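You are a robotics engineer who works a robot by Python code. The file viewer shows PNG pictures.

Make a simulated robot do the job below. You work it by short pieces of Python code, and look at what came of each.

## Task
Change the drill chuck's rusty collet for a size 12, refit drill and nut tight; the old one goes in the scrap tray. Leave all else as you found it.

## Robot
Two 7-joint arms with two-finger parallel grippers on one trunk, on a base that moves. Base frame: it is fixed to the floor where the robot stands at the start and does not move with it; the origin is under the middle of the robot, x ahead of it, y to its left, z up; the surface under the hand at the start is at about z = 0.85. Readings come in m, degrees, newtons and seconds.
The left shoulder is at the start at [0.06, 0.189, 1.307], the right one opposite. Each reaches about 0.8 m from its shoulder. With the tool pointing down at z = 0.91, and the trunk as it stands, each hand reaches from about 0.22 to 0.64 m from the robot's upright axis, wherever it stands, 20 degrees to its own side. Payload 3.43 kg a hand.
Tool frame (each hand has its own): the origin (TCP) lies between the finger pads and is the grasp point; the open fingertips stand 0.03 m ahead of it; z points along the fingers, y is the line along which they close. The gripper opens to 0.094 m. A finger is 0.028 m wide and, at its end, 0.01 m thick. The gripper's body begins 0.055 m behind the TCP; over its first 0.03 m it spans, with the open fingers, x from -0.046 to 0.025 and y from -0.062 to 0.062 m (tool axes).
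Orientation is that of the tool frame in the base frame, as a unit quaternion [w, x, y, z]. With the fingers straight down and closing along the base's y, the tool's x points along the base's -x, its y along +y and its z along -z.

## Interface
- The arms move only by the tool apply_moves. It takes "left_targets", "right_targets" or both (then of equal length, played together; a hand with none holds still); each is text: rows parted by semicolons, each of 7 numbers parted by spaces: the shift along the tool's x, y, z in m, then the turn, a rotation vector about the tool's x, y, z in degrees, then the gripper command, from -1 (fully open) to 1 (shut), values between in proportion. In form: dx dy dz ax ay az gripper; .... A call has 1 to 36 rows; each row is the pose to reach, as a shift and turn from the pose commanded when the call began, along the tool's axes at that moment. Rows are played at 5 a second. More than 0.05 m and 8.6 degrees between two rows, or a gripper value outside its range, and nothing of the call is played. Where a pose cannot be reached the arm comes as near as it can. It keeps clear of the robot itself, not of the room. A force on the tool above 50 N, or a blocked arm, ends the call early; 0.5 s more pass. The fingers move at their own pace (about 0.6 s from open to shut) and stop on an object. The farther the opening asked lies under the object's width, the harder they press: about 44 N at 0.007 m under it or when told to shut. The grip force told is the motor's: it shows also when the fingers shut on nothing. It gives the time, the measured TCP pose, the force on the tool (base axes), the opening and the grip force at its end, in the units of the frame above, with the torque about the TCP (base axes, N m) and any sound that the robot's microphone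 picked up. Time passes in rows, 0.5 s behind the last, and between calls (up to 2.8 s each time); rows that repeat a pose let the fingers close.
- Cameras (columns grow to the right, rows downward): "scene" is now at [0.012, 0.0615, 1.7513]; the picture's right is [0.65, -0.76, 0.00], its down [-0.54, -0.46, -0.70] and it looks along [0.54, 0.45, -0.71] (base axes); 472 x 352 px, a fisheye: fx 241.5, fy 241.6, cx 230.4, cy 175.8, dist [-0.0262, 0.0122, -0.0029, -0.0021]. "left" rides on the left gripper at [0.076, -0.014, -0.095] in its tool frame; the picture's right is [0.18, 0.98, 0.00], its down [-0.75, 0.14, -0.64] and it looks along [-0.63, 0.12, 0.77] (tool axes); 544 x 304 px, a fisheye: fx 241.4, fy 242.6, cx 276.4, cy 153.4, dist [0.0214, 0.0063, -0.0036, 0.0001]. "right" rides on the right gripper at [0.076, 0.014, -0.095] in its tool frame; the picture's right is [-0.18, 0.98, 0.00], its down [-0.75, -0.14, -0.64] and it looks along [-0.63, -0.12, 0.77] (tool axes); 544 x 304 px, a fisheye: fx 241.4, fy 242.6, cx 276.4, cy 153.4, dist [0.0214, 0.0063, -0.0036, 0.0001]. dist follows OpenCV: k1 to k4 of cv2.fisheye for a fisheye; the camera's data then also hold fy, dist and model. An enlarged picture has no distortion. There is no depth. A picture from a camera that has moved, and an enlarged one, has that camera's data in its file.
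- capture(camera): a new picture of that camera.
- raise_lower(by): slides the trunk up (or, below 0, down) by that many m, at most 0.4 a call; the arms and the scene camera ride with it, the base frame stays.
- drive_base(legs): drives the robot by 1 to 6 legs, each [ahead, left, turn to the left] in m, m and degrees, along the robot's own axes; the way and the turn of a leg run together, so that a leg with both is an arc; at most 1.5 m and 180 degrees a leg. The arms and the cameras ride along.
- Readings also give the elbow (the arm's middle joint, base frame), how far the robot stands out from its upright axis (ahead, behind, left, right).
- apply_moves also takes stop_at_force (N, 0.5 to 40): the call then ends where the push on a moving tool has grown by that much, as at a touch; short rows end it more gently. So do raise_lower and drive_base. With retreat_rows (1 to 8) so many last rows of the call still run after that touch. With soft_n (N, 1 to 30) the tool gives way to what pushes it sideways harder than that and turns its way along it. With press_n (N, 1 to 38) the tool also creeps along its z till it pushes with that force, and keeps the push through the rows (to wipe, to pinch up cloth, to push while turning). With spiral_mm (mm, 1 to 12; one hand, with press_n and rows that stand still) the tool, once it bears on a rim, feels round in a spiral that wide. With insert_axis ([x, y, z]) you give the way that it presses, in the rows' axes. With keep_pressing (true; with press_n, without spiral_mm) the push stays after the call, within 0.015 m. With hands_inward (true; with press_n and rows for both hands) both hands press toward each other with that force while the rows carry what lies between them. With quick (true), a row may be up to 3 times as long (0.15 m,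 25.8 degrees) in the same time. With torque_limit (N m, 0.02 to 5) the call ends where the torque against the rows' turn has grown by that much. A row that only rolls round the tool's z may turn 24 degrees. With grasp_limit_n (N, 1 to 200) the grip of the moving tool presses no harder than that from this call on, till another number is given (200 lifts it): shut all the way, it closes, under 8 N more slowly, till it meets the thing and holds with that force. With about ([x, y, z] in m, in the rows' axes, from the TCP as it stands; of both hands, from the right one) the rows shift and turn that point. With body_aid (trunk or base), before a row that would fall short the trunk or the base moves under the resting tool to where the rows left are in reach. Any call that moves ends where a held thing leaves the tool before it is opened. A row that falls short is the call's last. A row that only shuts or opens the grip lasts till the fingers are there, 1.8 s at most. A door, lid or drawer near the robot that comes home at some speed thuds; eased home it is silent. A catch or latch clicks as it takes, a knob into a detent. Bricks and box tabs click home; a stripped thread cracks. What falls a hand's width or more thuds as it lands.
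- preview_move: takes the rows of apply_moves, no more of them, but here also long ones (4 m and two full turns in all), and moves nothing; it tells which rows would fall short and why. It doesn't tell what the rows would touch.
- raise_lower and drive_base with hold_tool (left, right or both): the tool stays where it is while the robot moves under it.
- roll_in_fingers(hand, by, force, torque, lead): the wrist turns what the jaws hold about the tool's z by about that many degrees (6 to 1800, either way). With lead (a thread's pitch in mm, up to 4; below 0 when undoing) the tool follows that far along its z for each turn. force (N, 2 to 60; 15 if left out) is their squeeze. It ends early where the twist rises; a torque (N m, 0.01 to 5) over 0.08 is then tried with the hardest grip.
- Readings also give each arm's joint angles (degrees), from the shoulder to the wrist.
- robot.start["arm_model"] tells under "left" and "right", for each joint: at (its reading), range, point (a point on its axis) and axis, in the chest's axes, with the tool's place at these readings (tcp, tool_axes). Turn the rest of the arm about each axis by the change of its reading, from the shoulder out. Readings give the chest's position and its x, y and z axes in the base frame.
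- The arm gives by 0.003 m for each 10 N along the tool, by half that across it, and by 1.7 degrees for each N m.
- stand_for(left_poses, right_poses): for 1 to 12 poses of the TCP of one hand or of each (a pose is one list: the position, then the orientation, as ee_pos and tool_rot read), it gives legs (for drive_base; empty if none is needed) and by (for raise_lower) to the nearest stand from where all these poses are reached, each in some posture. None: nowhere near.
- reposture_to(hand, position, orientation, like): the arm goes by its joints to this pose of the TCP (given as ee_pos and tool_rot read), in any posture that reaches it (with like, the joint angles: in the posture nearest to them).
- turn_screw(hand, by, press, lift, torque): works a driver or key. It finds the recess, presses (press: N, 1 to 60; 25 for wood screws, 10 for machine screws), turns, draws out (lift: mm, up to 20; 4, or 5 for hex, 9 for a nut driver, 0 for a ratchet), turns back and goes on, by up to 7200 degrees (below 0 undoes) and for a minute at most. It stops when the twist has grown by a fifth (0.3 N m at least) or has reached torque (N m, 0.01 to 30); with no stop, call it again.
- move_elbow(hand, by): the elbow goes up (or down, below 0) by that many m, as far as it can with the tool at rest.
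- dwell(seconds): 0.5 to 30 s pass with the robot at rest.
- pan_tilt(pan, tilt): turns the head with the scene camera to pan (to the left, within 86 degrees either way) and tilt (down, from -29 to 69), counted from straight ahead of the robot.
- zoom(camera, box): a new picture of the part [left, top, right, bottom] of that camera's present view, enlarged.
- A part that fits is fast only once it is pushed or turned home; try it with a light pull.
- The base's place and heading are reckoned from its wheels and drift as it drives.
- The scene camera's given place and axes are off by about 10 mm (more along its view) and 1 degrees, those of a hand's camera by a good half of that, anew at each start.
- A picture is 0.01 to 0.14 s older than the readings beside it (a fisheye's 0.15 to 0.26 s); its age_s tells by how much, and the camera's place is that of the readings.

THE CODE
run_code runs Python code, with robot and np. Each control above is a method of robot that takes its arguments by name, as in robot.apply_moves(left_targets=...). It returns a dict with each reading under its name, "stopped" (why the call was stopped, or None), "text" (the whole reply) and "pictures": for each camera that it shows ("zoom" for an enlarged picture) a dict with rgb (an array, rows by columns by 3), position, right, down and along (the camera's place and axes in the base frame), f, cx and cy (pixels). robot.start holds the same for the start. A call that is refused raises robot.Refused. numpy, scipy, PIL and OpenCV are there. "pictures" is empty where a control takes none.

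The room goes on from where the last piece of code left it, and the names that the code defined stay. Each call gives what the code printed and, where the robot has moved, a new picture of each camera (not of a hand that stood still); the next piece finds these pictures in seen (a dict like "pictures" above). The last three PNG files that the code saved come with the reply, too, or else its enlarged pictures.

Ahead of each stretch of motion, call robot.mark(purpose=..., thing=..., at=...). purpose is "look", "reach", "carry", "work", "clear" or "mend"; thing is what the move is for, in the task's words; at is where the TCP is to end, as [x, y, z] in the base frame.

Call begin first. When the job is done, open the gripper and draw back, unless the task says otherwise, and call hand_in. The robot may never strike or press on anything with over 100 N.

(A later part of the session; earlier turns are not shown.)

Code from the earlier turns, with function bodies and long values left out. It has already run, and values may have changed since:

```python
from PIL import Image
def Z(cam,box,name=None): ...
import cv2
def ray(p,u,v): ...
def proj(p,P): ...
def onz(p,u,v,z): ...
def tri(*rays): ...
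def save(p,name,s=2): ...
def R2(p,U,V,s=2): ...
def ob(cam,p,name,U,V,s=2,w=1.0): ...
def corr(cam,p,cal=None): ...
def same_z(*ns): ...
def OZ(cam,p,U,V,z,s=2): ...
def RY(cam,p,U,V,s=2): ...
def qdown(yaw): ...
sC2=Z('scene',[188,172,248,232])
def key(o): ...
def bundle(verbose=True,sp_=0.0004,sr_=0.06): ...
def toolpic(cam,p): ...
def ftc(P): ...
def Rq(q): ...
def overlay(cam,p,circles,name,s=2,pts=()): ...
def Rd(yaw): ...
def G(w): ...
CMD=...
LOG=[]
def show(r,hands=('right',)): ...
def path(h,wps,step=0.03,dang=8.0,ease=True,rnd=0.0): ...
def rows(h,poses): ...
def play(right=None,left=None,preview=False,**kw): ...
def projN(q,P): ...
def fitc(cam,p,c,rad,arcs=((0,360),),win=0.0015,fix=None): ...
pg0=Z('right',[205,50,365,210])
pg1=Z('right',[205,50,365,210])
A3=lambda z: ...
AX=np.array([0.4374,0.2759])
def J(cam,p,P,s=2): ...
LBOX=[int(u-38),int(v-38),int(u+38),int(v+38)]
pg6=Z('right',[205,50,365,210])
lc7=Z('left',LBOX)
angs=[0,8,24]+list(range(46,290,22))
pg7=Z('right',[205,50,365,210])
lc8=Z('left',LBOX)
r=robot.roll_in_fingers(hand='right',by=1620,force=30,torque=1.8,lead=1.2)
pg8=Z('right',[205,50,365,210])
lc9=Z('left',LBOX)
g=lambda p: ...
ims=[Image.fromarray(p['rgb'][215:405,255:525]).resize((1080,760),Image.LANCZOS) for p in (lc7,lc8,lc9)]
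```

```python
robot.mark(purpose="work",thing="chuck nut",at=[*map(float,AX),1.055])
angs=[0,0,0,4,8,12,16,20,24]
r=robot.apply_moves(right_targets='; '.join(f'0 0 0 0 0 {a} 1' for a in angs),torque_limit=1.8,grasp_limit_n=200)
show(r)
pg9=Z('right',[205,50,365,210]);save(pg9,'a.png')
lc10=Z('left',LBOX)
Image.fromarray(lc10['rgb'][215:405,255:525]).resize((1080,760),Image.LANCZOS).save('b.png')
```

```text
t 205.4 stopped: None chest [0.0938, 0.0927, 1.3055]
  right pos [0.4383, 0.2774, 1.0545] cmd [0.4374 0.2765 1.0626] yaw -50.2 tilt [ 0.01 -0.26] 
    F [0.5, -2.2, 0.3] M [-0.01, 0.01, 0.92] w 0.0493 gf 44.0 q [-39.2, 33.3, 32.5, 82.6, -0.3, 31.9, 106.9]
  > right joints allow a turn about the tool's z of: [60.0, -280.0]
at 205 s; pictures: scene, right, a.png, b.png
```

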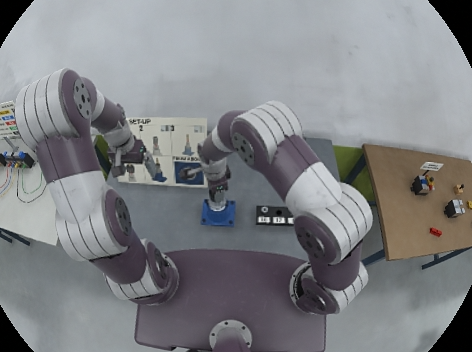

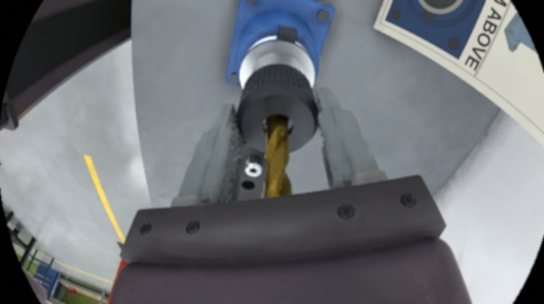

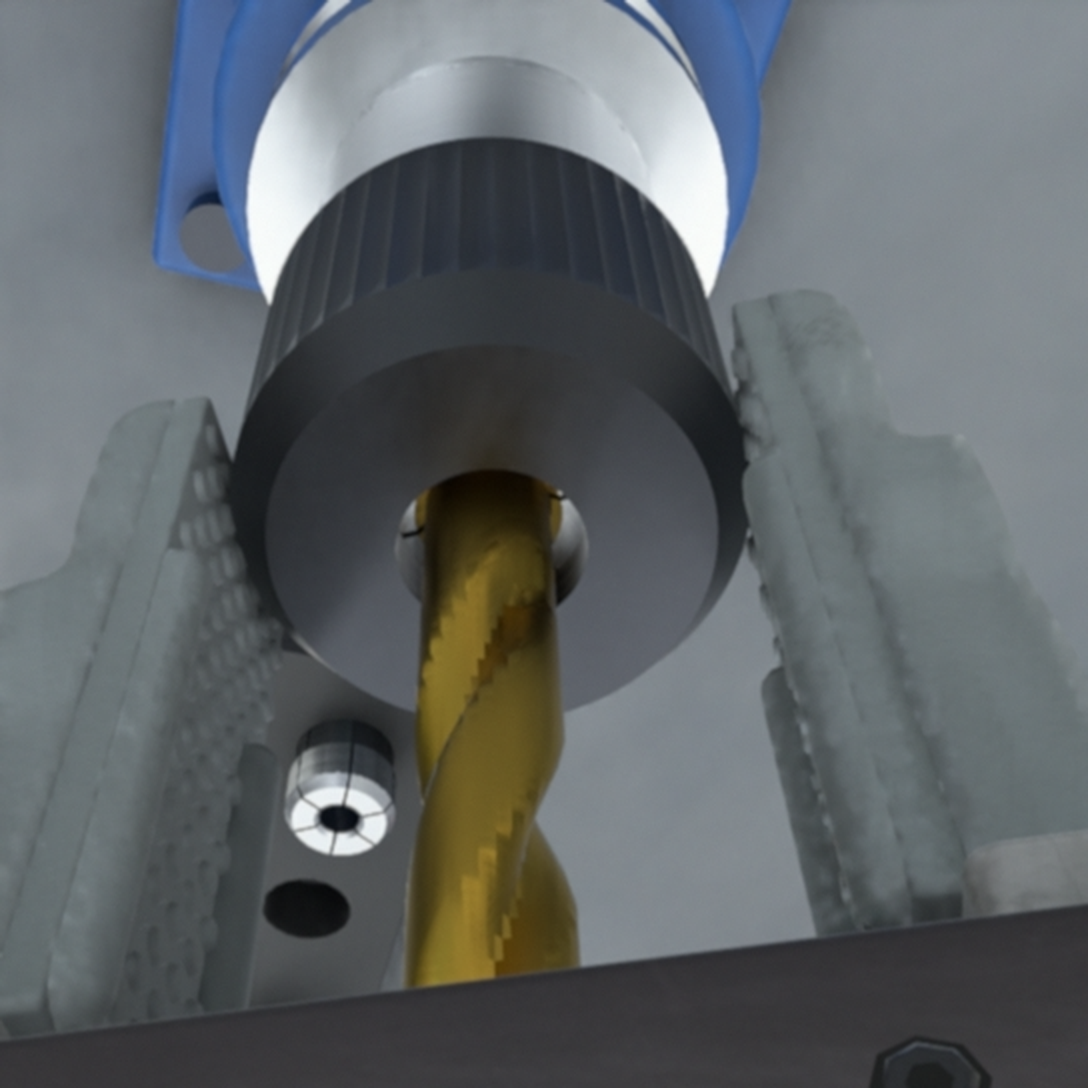

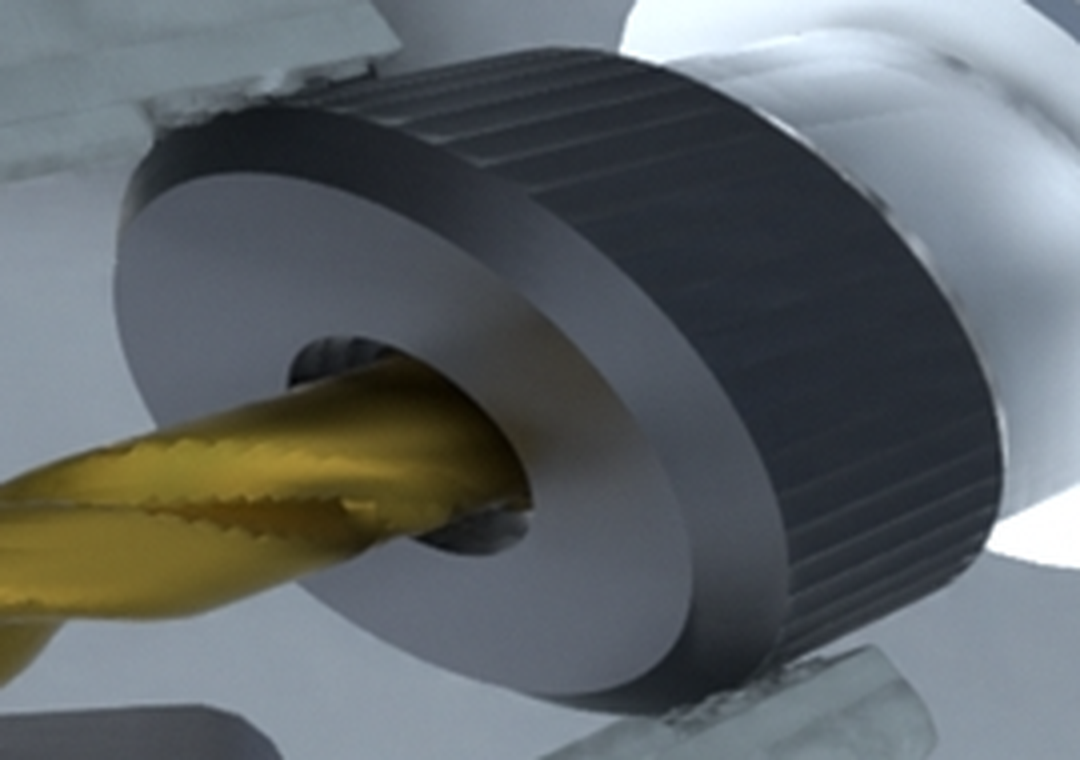

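```python
R0=Rd(-51.5);p0=np.array([0.4376,0.2762,1.0552]);CMD['right']=[p0,R0,1.0]
robot.mark(purpose="reach",thing="drill",at=[*map(float,AX),1.085])
ps=[(p0,R0,G(.058))]*2+[(A3(1.062),R0,G(.058)),(A3(1.075),R0,G(.058)),(A3(1.083),R0,G(.056)),(A3(1.085),R0,G(.04)),(A3(1.085),R0,1.0),(A3(1.085),R0,1.0)]
r=play(right=ps)
q0=Z('right',[205,50,365,210]);save(q0,'a.png')
robot.mark(purpose="work",thing="drill",at=[*map(float,AX),1.085])
if not r['stopped']:
    r=play(right=[(A3(z),R0,1.0) for z in (1.086,1.087,1.088,1.088)])
q1=Z('right',[205,50,365,210]);save(q1,'b.png')
```

```text
t 207.8 stopped: None chest [0.0938, 0.0929, 1.3056]
  right pos [0.4377, 0.2779, 1.0861] cmd [0.4374 0.2759 1.085 ] yaw -51.7 tilt [ 0.1  -0.05] 
    F [-0.2, 1.0, 0.3] M [0.0, 0.03, -0.03] w 0.0112 gf 44.5 q [-39.2, 29.4, 31.1, 84.4, -0.1, 35.0, 108.3]
  > right joints allow a turn about the tool's z of: [60.0, -280.0]
t 208.7 stopped: None chest [0.0938, 0.0929, 1.3056]
  right pos [0.4372, 0.2766, 1.0875] cmd [0.4374 0.2759 1.088 ] yaw -51.7 tilt [ 0.1  -0.05] 
    F [0.0, 0.6, 0.1] M [0.02, 0.07, 0.01] w 0.0112 gf 43.6 q [-39.1, 29.1, 31.1, 84.6, -0.1, 35.2, 108.2]
  > right joints allow a turn about the tool's z of: [60.0, -280.0]
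at 209 s; pictures: scene, right, a.png, b.png
```

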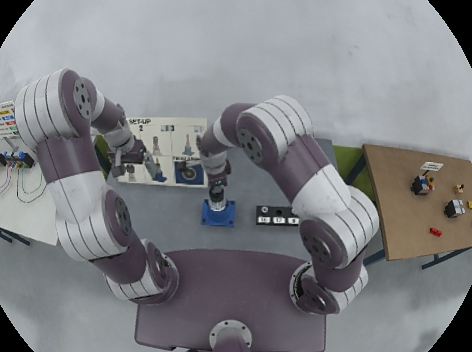

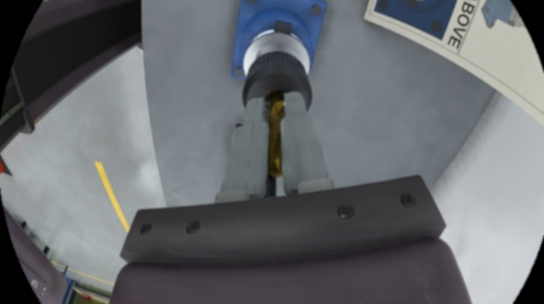

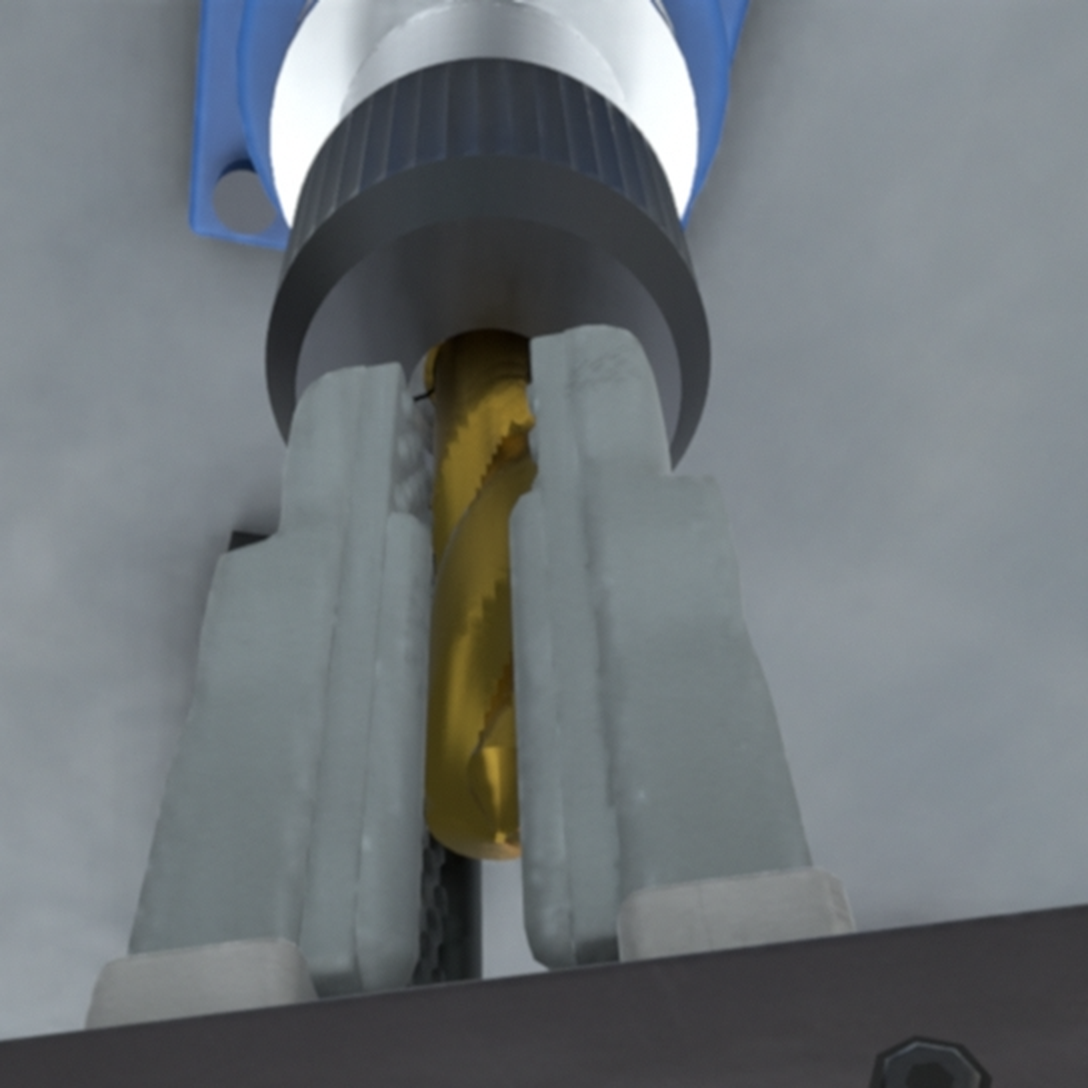

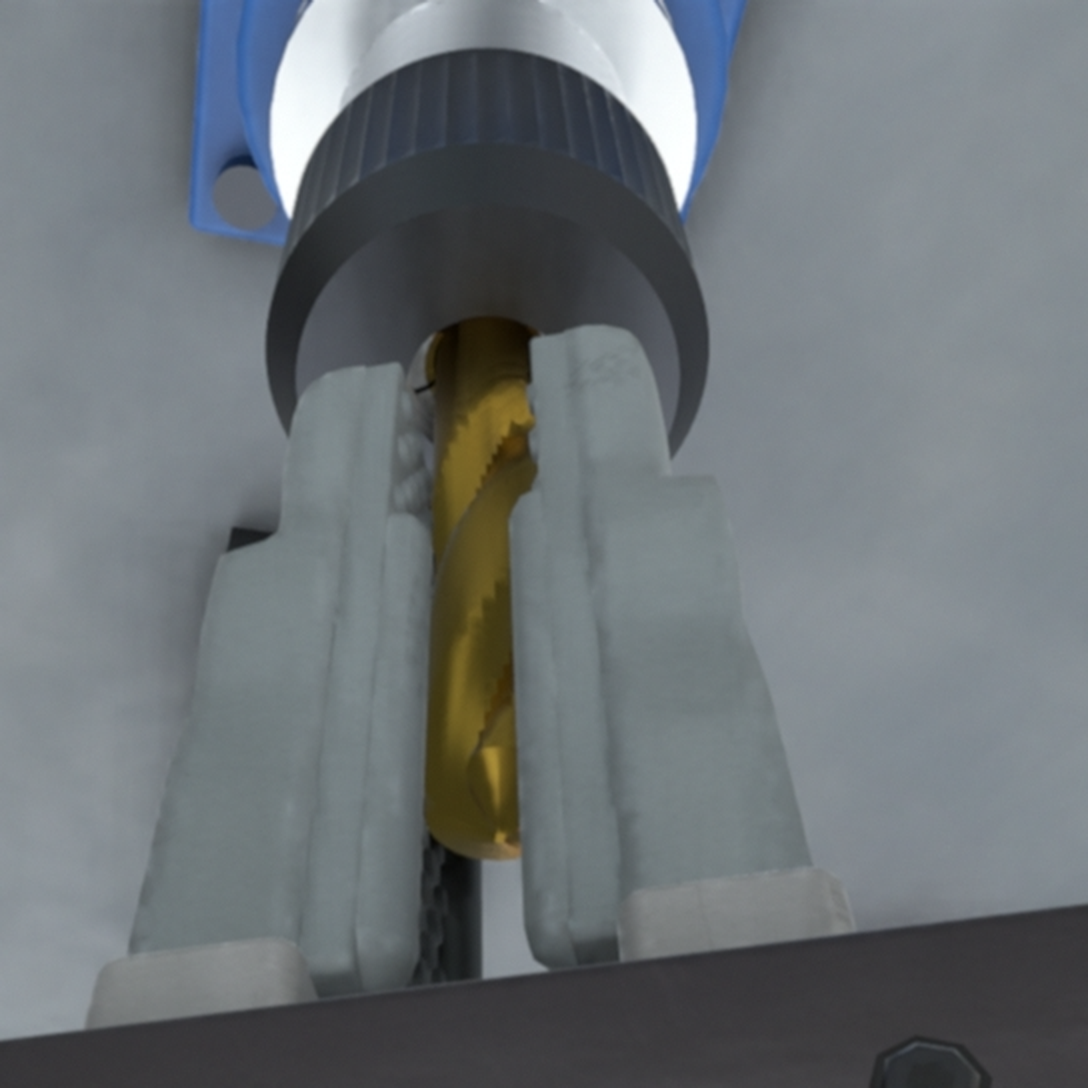

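```python
print(LOG[-1]['text'])
r=robot.dwell(seconds=1.5);show(r)
lc11=Z('left',LBOX);save(lc11,'a.png')
for p in (q0,q1):
    print(fitc('right',toolpic('right',p),[0,0,.045],.0208,arcs=((-85,85),),win=.002),fitc('right',toolpic('right',p),[0,0,.051],.0246,arcs=((-110,110),),win=.002))
print([(x['t'],x['right_wrist_force'][2],x['left_wrist_force'][2]) for x in LOG])
print({k for x in LOG for k in x.keys()})
```

```text
t: 208.7
left_ee_pos: [0.3496, 0.4891, 1.1904]
left_tool_rot: [0.001, -0.148, 0.989, -0.002]
left_wrist_force: [0.6, 0.0, 0.4]
left_moment: [-0.03, -0.03, -0.02]
left_grip_width: 0.0923
left_grip_force: 0.0
left_joint angles: [21.0, 12.8, 11.8, 118.4, 0.3, 36.9, -21.6]
left_elbow: [0.1981, 0.37, 1.5896]
right_ee_pos: [0.4372, 0.2766, 1.0875]
right_tool_rot: [0.001, 0.436, 0.9, 0.0]
right_wrist_force: [0.0, 0.6, 0.1]
right_moment: [0.02, 0.07, 0.01]
right_grip_width: 0.0112
right_grip_force: 43.6
right_joint angles: [-39.1, 29.1, 31.1, 84.6, -0.1, 35.2, 108.2]
right_elbow: [0.3329, 0.123, 1.4927]
right joints allow a turn about the tool's z of: [60.0, -280.0]
trunk travel left (down, up): [-0.879, 0.111]
robot x, y, heading: [0.0914, 0.0937, 17.1]
stands out: [0.44, 0.258, 0.367, 0.28]
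chest position: [0.0938, 0.0929, 1.3056]
chest axes: [[0.955, 0.2966, -0.0013], [-0.2966, 0.955, -0.0011], [0.0009, 0.0015, 1.0]]
head pan, tilt: [3.1, 57.9]
t 210.2 stopped: None chest [0.0938, 0.0929, 1.3056]
  right pos [0.4372, 0.2767, 1.0875] cmd [0.4374 0.2759 1.088 ] yaw -51.7 tilt [ 0.1  -0.05] 
    F [-0.3, -0.2, 0.2] M [-0.06, -0.01, 0.0] w 0.0112 gf 44.3 q [-39.2, 29.1, 31.1, 84.6, -0.1, 35.2, 108.2]
(array([-0.0004, -0.0002,  0.045 ]), np.float64(0.02081), np.float64(0.93)) (array([-0.0003, -0.0001,  0.051 ]), np.float64(0.02463), np.float64(0.86))
(array([0.0011, 0.    , 0.045 ]), np.float64(0.02058), np.float64(0.93)) (array([0.0011, 0.0001, 0.051 ]), np.float64(0.02441), np.float64(0.88))
[(6.0, -0.2, -0.1), (7.8, 0.2, 0.1), (18.6, -0.1, -0.7), (73.9, -2.5, 0.3), (76.5, -2.0, 0.6), (81.0, -1.6, 0.3), (82.7, -3.0, 0.0), (85.3, 0.4, 0.6), (86.6, -0.7, 0.0), (88.1, -0.1, -1.4), (89.7, -0.1, -1.2), (93.9, -0.3, -1.6), (95.9, -0.5, -1.2), (98.1, -1.4, -1.3), (102.5, -2.4, -0.8), (104.5, -0.5, -0.4), (105.0, 0.7, -0.7), (108.1, -0.7, -1.1), (110.0, 0.3, -1.0), (112.4, -0.6, -0.6), (116.2, -1.6, -1.4), (119.4, -0.4, -1.9), (120.0, -0.6, -1.7), (124.9, 0.3, -1.2), (129.4, -0.1, -0.7), (133.7, 1.8, 0.4), (137.9, -3.3, 0.0), (142.0, -3.0, -0.9), (144.3, -2.2, -0.5), (147.8, 1.8, -0.1), (202.6, -0.1, 0.2), (205.4, 0.3, -0.6), (207.8, 0.3, 0.0), (208.7, 0.1, 0.4), (210.2, 0.2, -0.8)]
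{'left_tool_rot', "left joints allow a turn about the tool's z of", 'trunk travel left (down, up)', 'right_mean force', 'right_wrist_force', 'chest axes', 'stopped', 'right_tool_rot', 'left_grip_width', 't', 'stopped in row 6 (right hand)', 'fingers rolled', 'text', 'stopped in row 8 (right hand)', 'left_elbow', 'right_joint angles', 'left_moment', 'left_grip_force', 'right_grip_width', 'right_ee_pos', 'chest position', 'stopped in row 13 (right hand)', 'left_mean force', 'right_moment', 'stopped in row 9 (right hand)', 'left_joint angles', 'stopped in row 20 (left hand)', 'robot x, y, heading', "right joints allow a turn about the tool's z of", 'stands out', 'pictures', 'left_wrist_force', 'right_elbow', 'left_ee_pos', 'head pan, tilt', 'strokes', 'right_grip_force'}
at 210 s; pictures: scene, a.png
```

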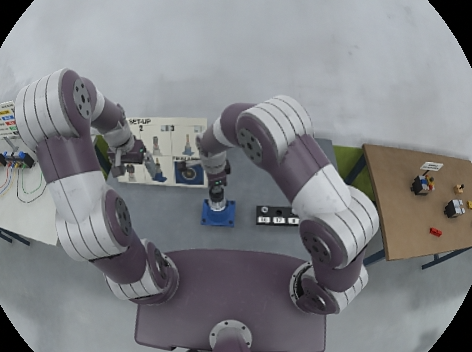

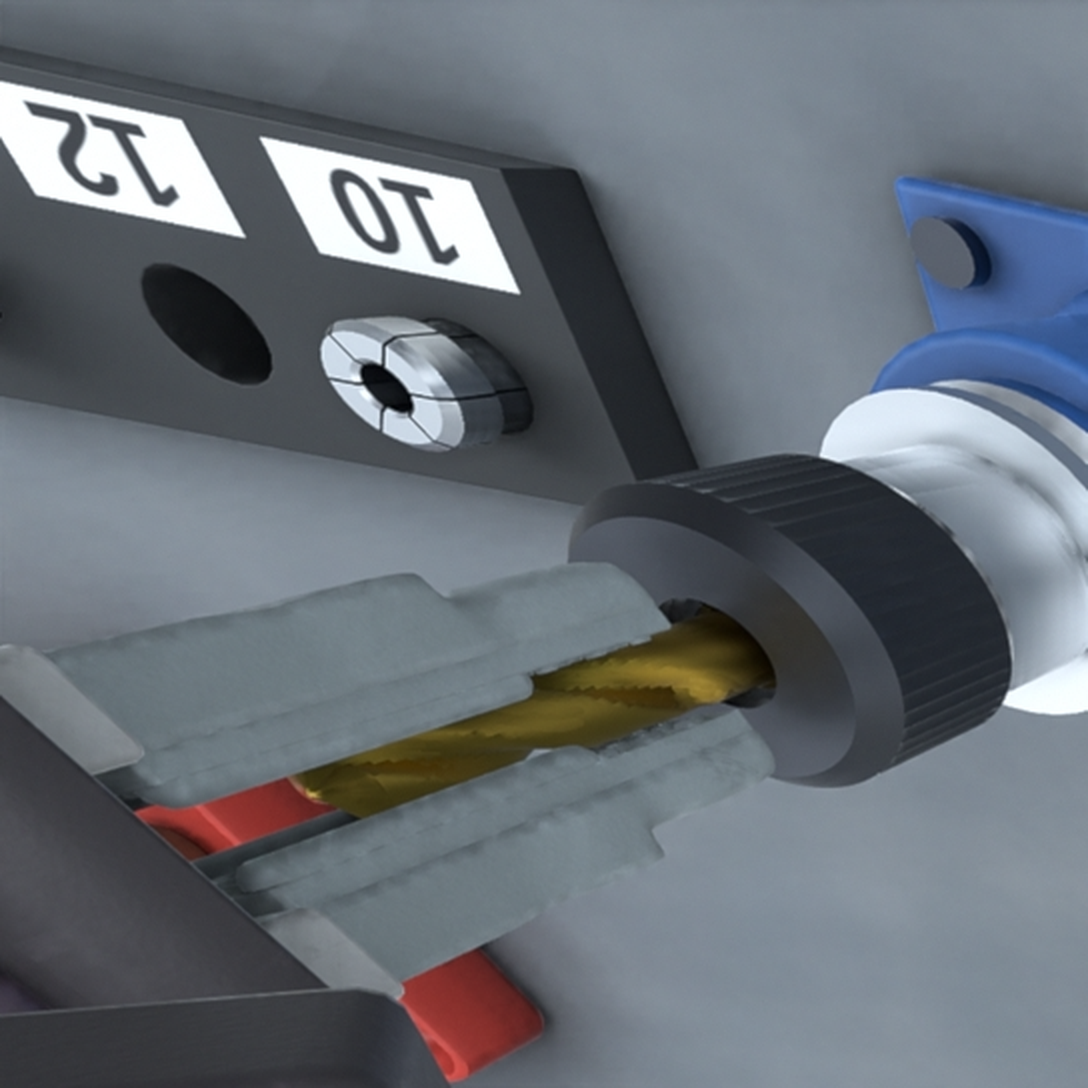

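```python
print(LOG[-1]['right_mean force'],LOG[-1]['left_mean force'])
print([(x['t'],x.get('right_mean force'),x.get('left_mean force')) for x in LOG if 'right_mean force' in x or 'left_mean force' in x])
save(Z('scene',[112,120,172,180]),'a.png')
save(Z('left',[175,85,375,215]),'b.png')
save(Z('right',[20,10,520,300]),'c.png')
```

```text
[-0.29, -0.07, -0.39] [0.12, 0.14, -0.03]
[(18.6, [-0.24, 0.1, -1.28], [0.11, 0.05, 0.38]), (86.6, [-0.04, -0.21, -0.14], [0.23, -0.03, 0.16]), (95.9, [0.84, -0.39, -0.05], [-0.04, 0.07, -1.11]), (105.0, [0.11, -0.21, -0.06], [0.27, -0.19, -1.05]), (110.0, [0.28, -0.33, 0.14], [-0.09, 0.02, -1.34]), (120.0, [-0.27, -0.55, 0.21], [-0.07, -0.25, -1.35]), (202.6, [-0.25, 0.25, -0.5], [-0.1, -0.25, -0.03]), (207.8, [-0.73, -0.08, -0.29], [-0.24, 0.33, 0.08]), (210.2, [-0.29, -0.07, -0.39], [0.12, 0.14, -0.03])]
at 210 s; pictures: a.png, b.png, c.png
```

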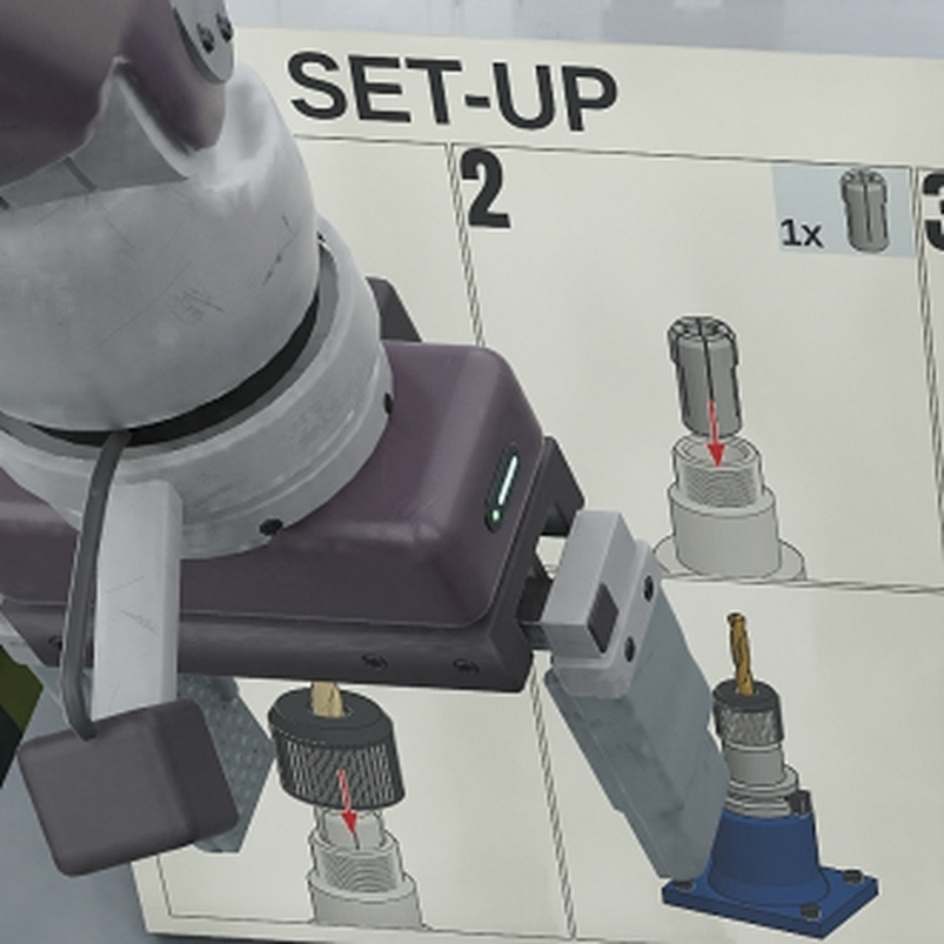

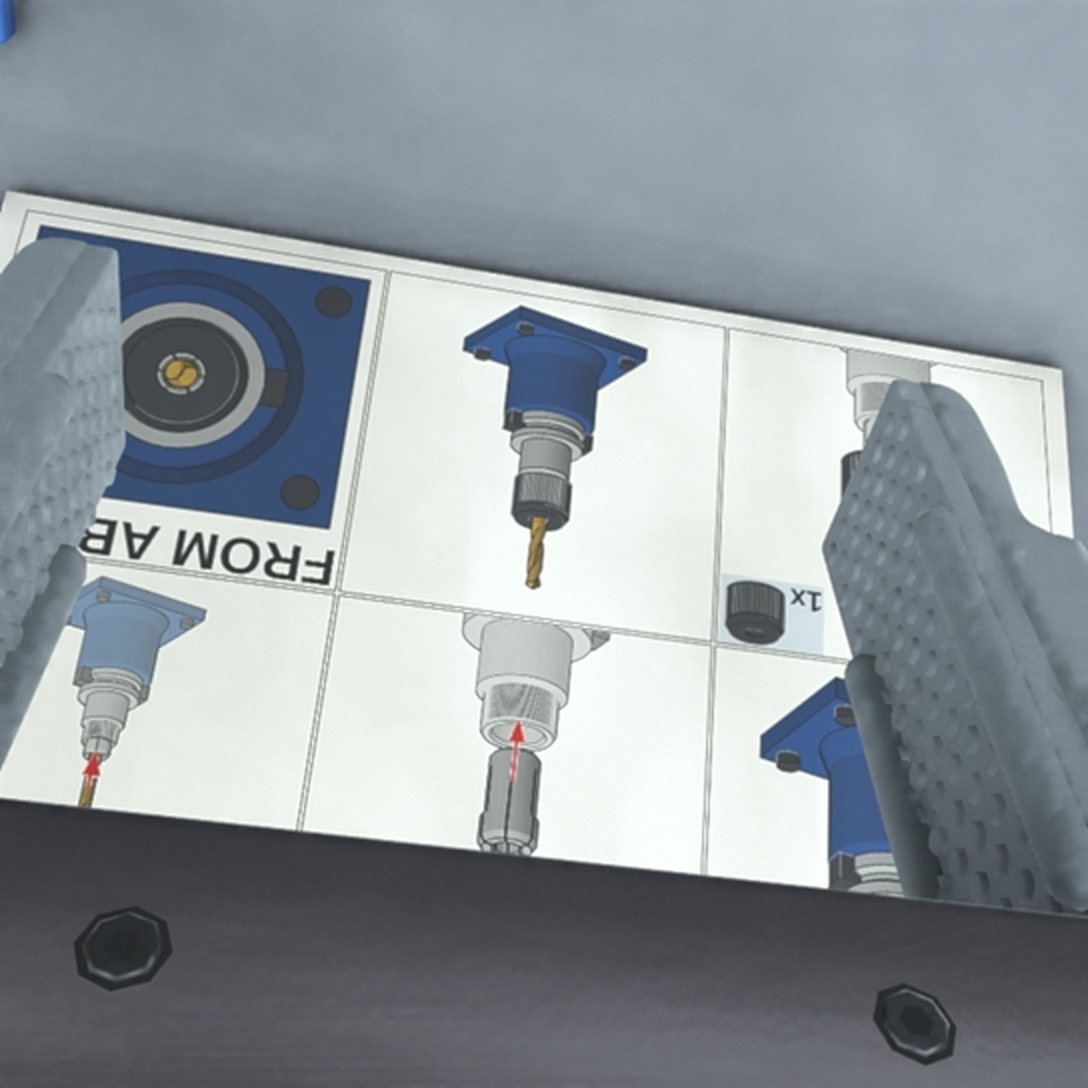

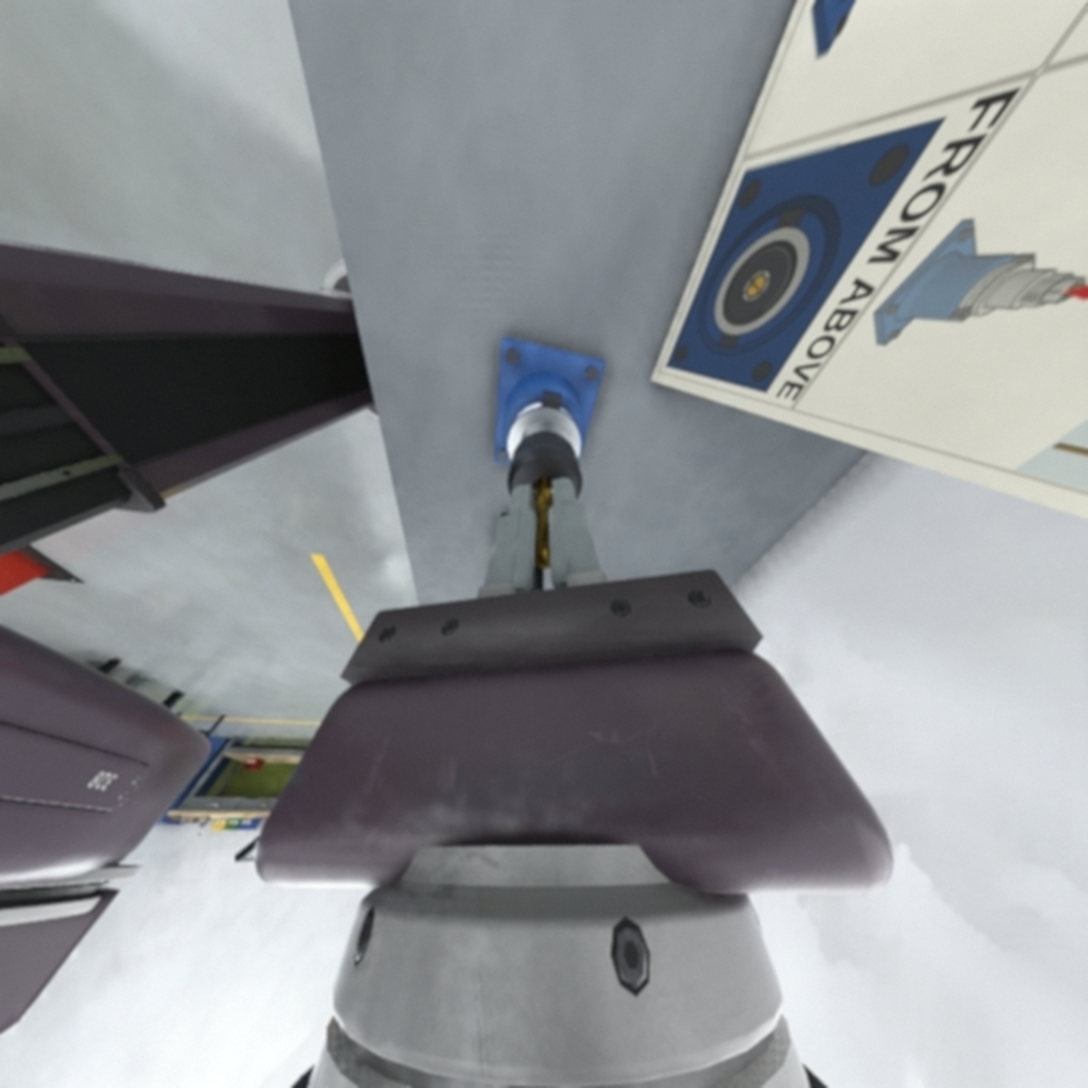

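```python
sC7=Z('scene',[188,172,248,232]);save(sC7,'a.png')
print(sC7['position'],sC2['position'])
```

```text
[0.1092 0.1022 1.7325] [0.1086 0.1021 1.7325]
at 210 s; pictures: a.png
```

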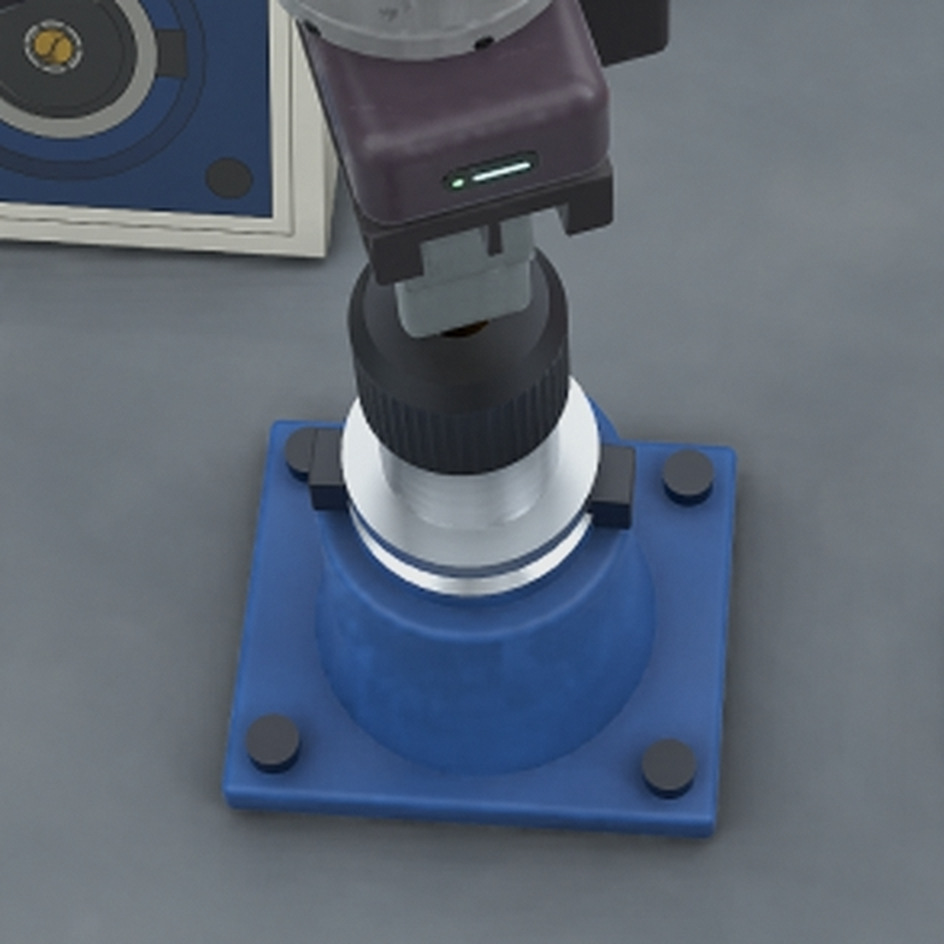

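```python
def edge_y(p,x0,x1,ymid,curv,xc,hw=4):
    I=p['rgb'].astype(float).mean(2);out=[]
    for x in range(x0,x1):
        y=int(round(ymid-curv*(x-xc)**2));d=np.abs(np.diff(I[y-hw:y+hw+1,x]));k=d.argmax()+y-hw
        seg=I[k-2:k+4,x];d=np.diff(seg);out.append((x,k-2+.5+(d*np.arange(5)).sum()/d.sum()))
    o=np.array(out);c=np.polyfit(o[:,0],o[:,1],2);xv=-c[1]/2/c[0];return np.polyval(c,xv),np.std(o[:,1]-np.polyval(c,o[:,0]))
def ecc(a,b,box):
    x0,y0,x1,y1=box;W=np.array([[1,0,x0-2],[0,1,y0-1]],np.float32)
    _,W=cv2.findTransformECC(g(a)[y0:y1,x0:x1],g(b),W,cv2.MOTION_TRANSLATION,(3,200,1e-7),None,1);return (W[:,2]-[x0,y0]).round(3)
for k in range(3):
    p=Z('scene',[188,172,248,232])
    print('nut edge',np.round(edge_y(p,213,253,237,.008,233)[0]-edge_y(sC2,215,255,238,.008,235)[0],3),'flange',ecc(sC2,p,(180,268,295,304)),'dogs',ecc(sC2,p,(292,220,322,268)),ecc(sC2,p,(154,215,182,258)),'bolts',ecc(sC2,p,(110,350,160,410)),ecc(sC2,p,(315,365,365,422)))
print('px/mm',J('scene',sC2,A3(1.003)-[.024,.007,0],1)[:,2]/1000)
```

```text
nut edge -0.949 flange [-2.584 -0.89 ] dogs [-2.522 -1.055] [-2.657 -0.959] bolts [-2.131 -0.665] [-2.176 -1.118]
nut edge -0.96 flange [-2.58  -0.892] dogs [-2.526 -1.033] [-2.623 -0.959] bolts [-2.139 -0.665] [-2.166 -1.111]
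nut edge -0.956 flange [-2.585 -0.899] dogs [-2.525 -1.035] [-2.65  -0.953] bolts [-2.157 -0.679] [-2.205 -1.109]
px/mm [-0.0984 -0.9355]
at 210 s; pictures: 173_zoom.png, 174_zoom.png, 175_zoom.png
```

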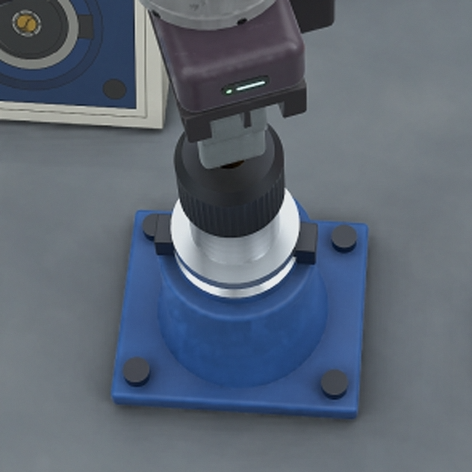

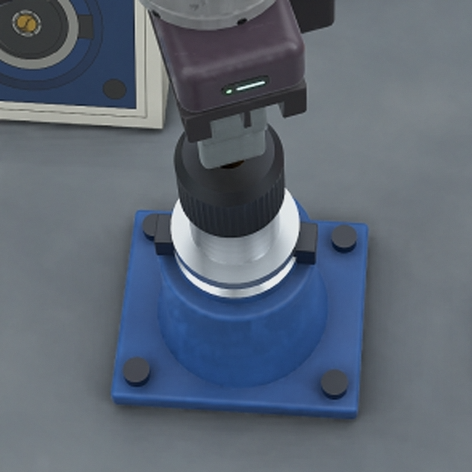

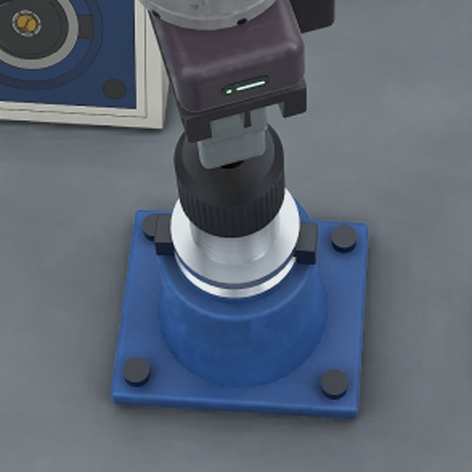

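```python
robot.mark(purpose="mend",thing="drill",at=[*map(float,AX),1.085])
def nutx():
    p=Z('right',[205,50,365,210]);c=fitc('right',toolpic('right',p),[0,0,.045],.0208,arcs=((-85,85),),win=.003)
    print('   drill up by about %.2f mm'%((c[0][0]+0.0004)/0.55*1000));return p
r=play(right=[(A3(z),R0,1.0) for z in (1.087,1.086,1.086,1.086)]);print(r.get('right_mean force'));nutx()
r=play(right=[(A3(z),R0,1.0) for z in (1.0845,1.083,1.0815,1.080,1.079,1.079,1.079)]);print(r.get('right_mean force'));q2=nutx()
save(q2,'a.png');lc12=Z('left',LBOX);save(lc12,'b.png')
```

```text
t 211.1 stopped: None chest [0.0939, 0.093, 1.3056]
  right pos [0.4362, 0.2765, 1.0871] cmd [0.4374 0.2759 1.086 ] yaw -51.7 tilt [ 0.1  -0.05] 
    F [-0.4, -0.2, 0.1] M [0.0, 0.0, 0.0] w 0.0112 gf 43.2 q [-39.2, 29.2, 31.2, 84.6, -0.1, 34.9, 108.3]
  > right joints allow a turn about the tool's z of: [60.0, -280.0]
[0.21, 0.39, -0.21]
   drill up by about 1.09 mm
t 212.6 stopped: None chest [0.0929, 0.0903, 1.3061]
  right pos [0.4362, 0.2766, 1.0866] cmd [0.4374 0.2759 1.079 ] yaw -51.7 tilt [ 0.1  -0.05] 
    F [-0.7, -2.0, 13.7] M [-0.15, 0.09, 0.03] w 0.0112 gf 43.9 q [-39.1, 29.6, 31.1, 84.2, -0.1, 35.2, 108.2]
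  > right joints allow a turn about the tool's z of: [60.0, -280.0]
[-1.23, -1.21, 14.11]
   drill up by about 0.55 mm
at 213 s; pictures: scene, a.png, b.png
```

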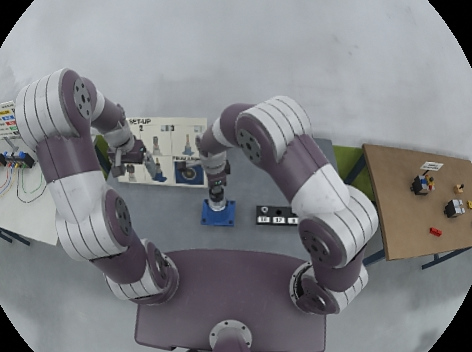

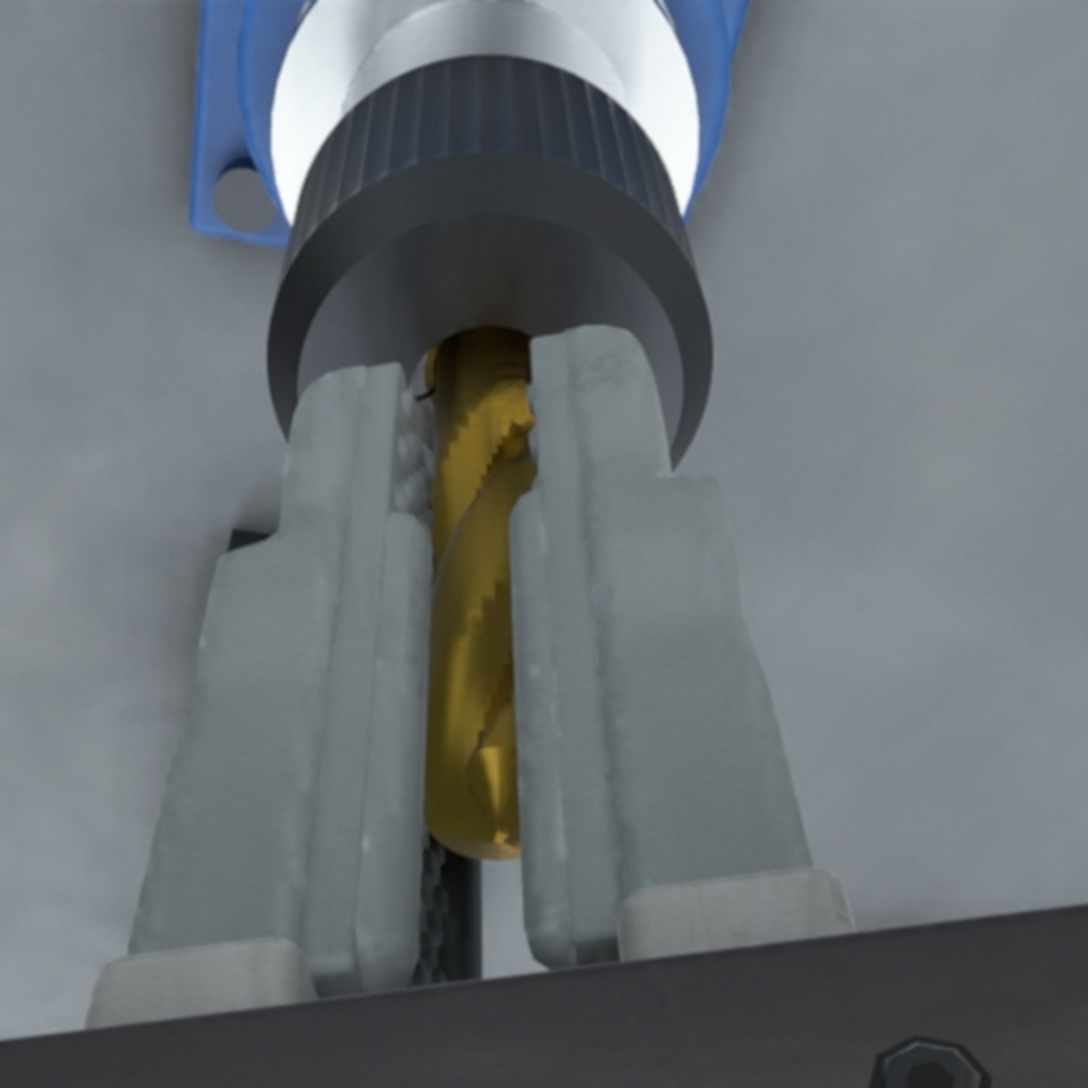

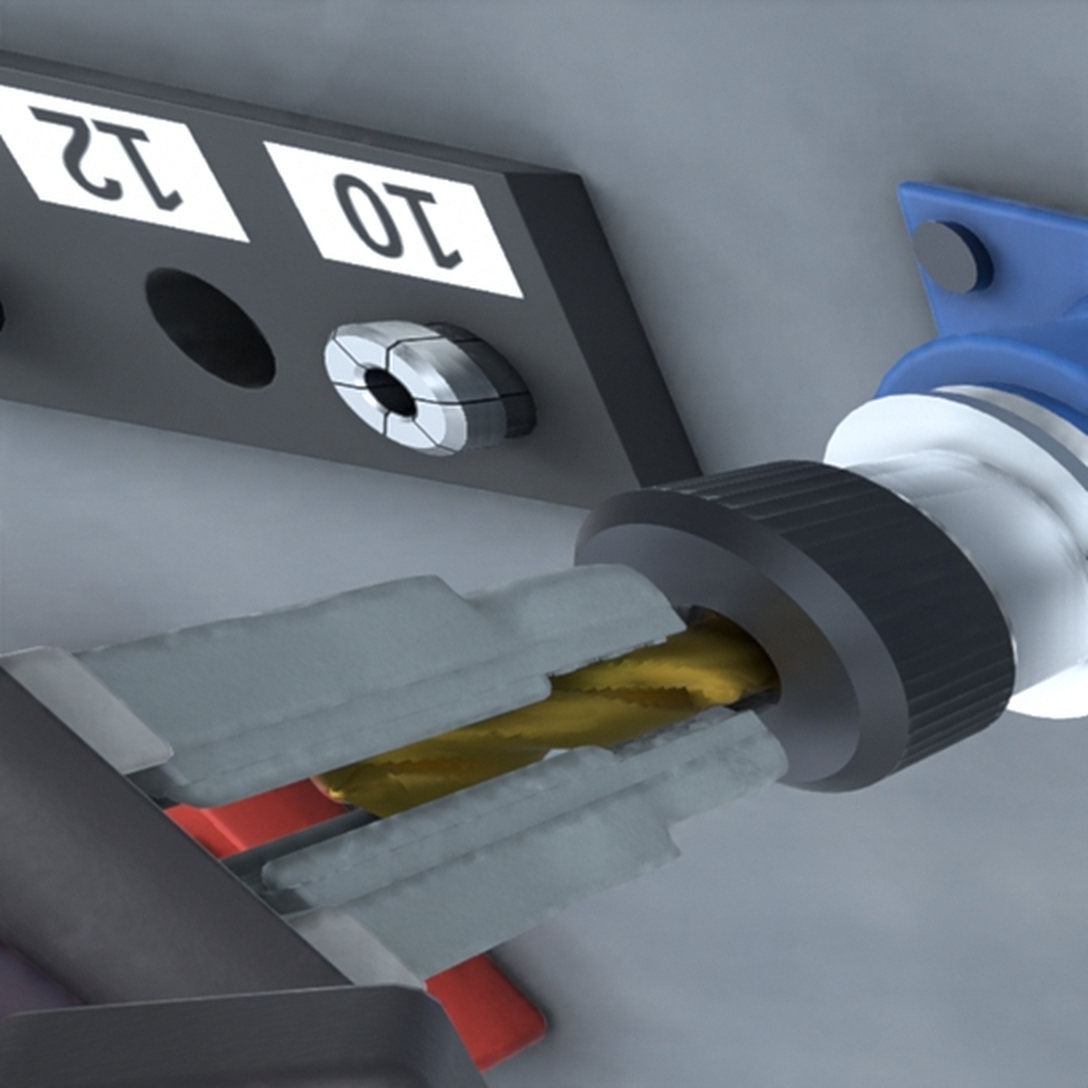

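```python
r=play(right=[(A3(z),R0,1.0) for z in (1.082,1.0845,1.0855,1.0864,1.0864,1.0864,1.0864)]);print(r.get('right_mean force'));q3=nutx()
save(q3,'a.png');lc13=Z('left',LBOX);save(lc13,'b.png')
```

```text
t 214.1 stopped: None chest [0.0927, 0.0935, 1.3067]
  right pos [0.4367, 0.276, 1.0867] cmd [0.4374 0.2759 1.0864] yaw -51.6 tilt [-0.05  0.15] 
    F [-2.5, 2.4, 0.1] M [0.09, 0.09, -0.02] w 0.0112 gf 43.6 q [-38.9, 29.1, 31.3, 84.7, 0.3, 34.7, 107.7]
  > right joints allow a turn about the tool's z of: [60.0, -280.0]
[-1.17, 1.91, 0.1]
   drill up by about 1.54 mm
at 214 s; pictures: scene, a.png, b.png
```

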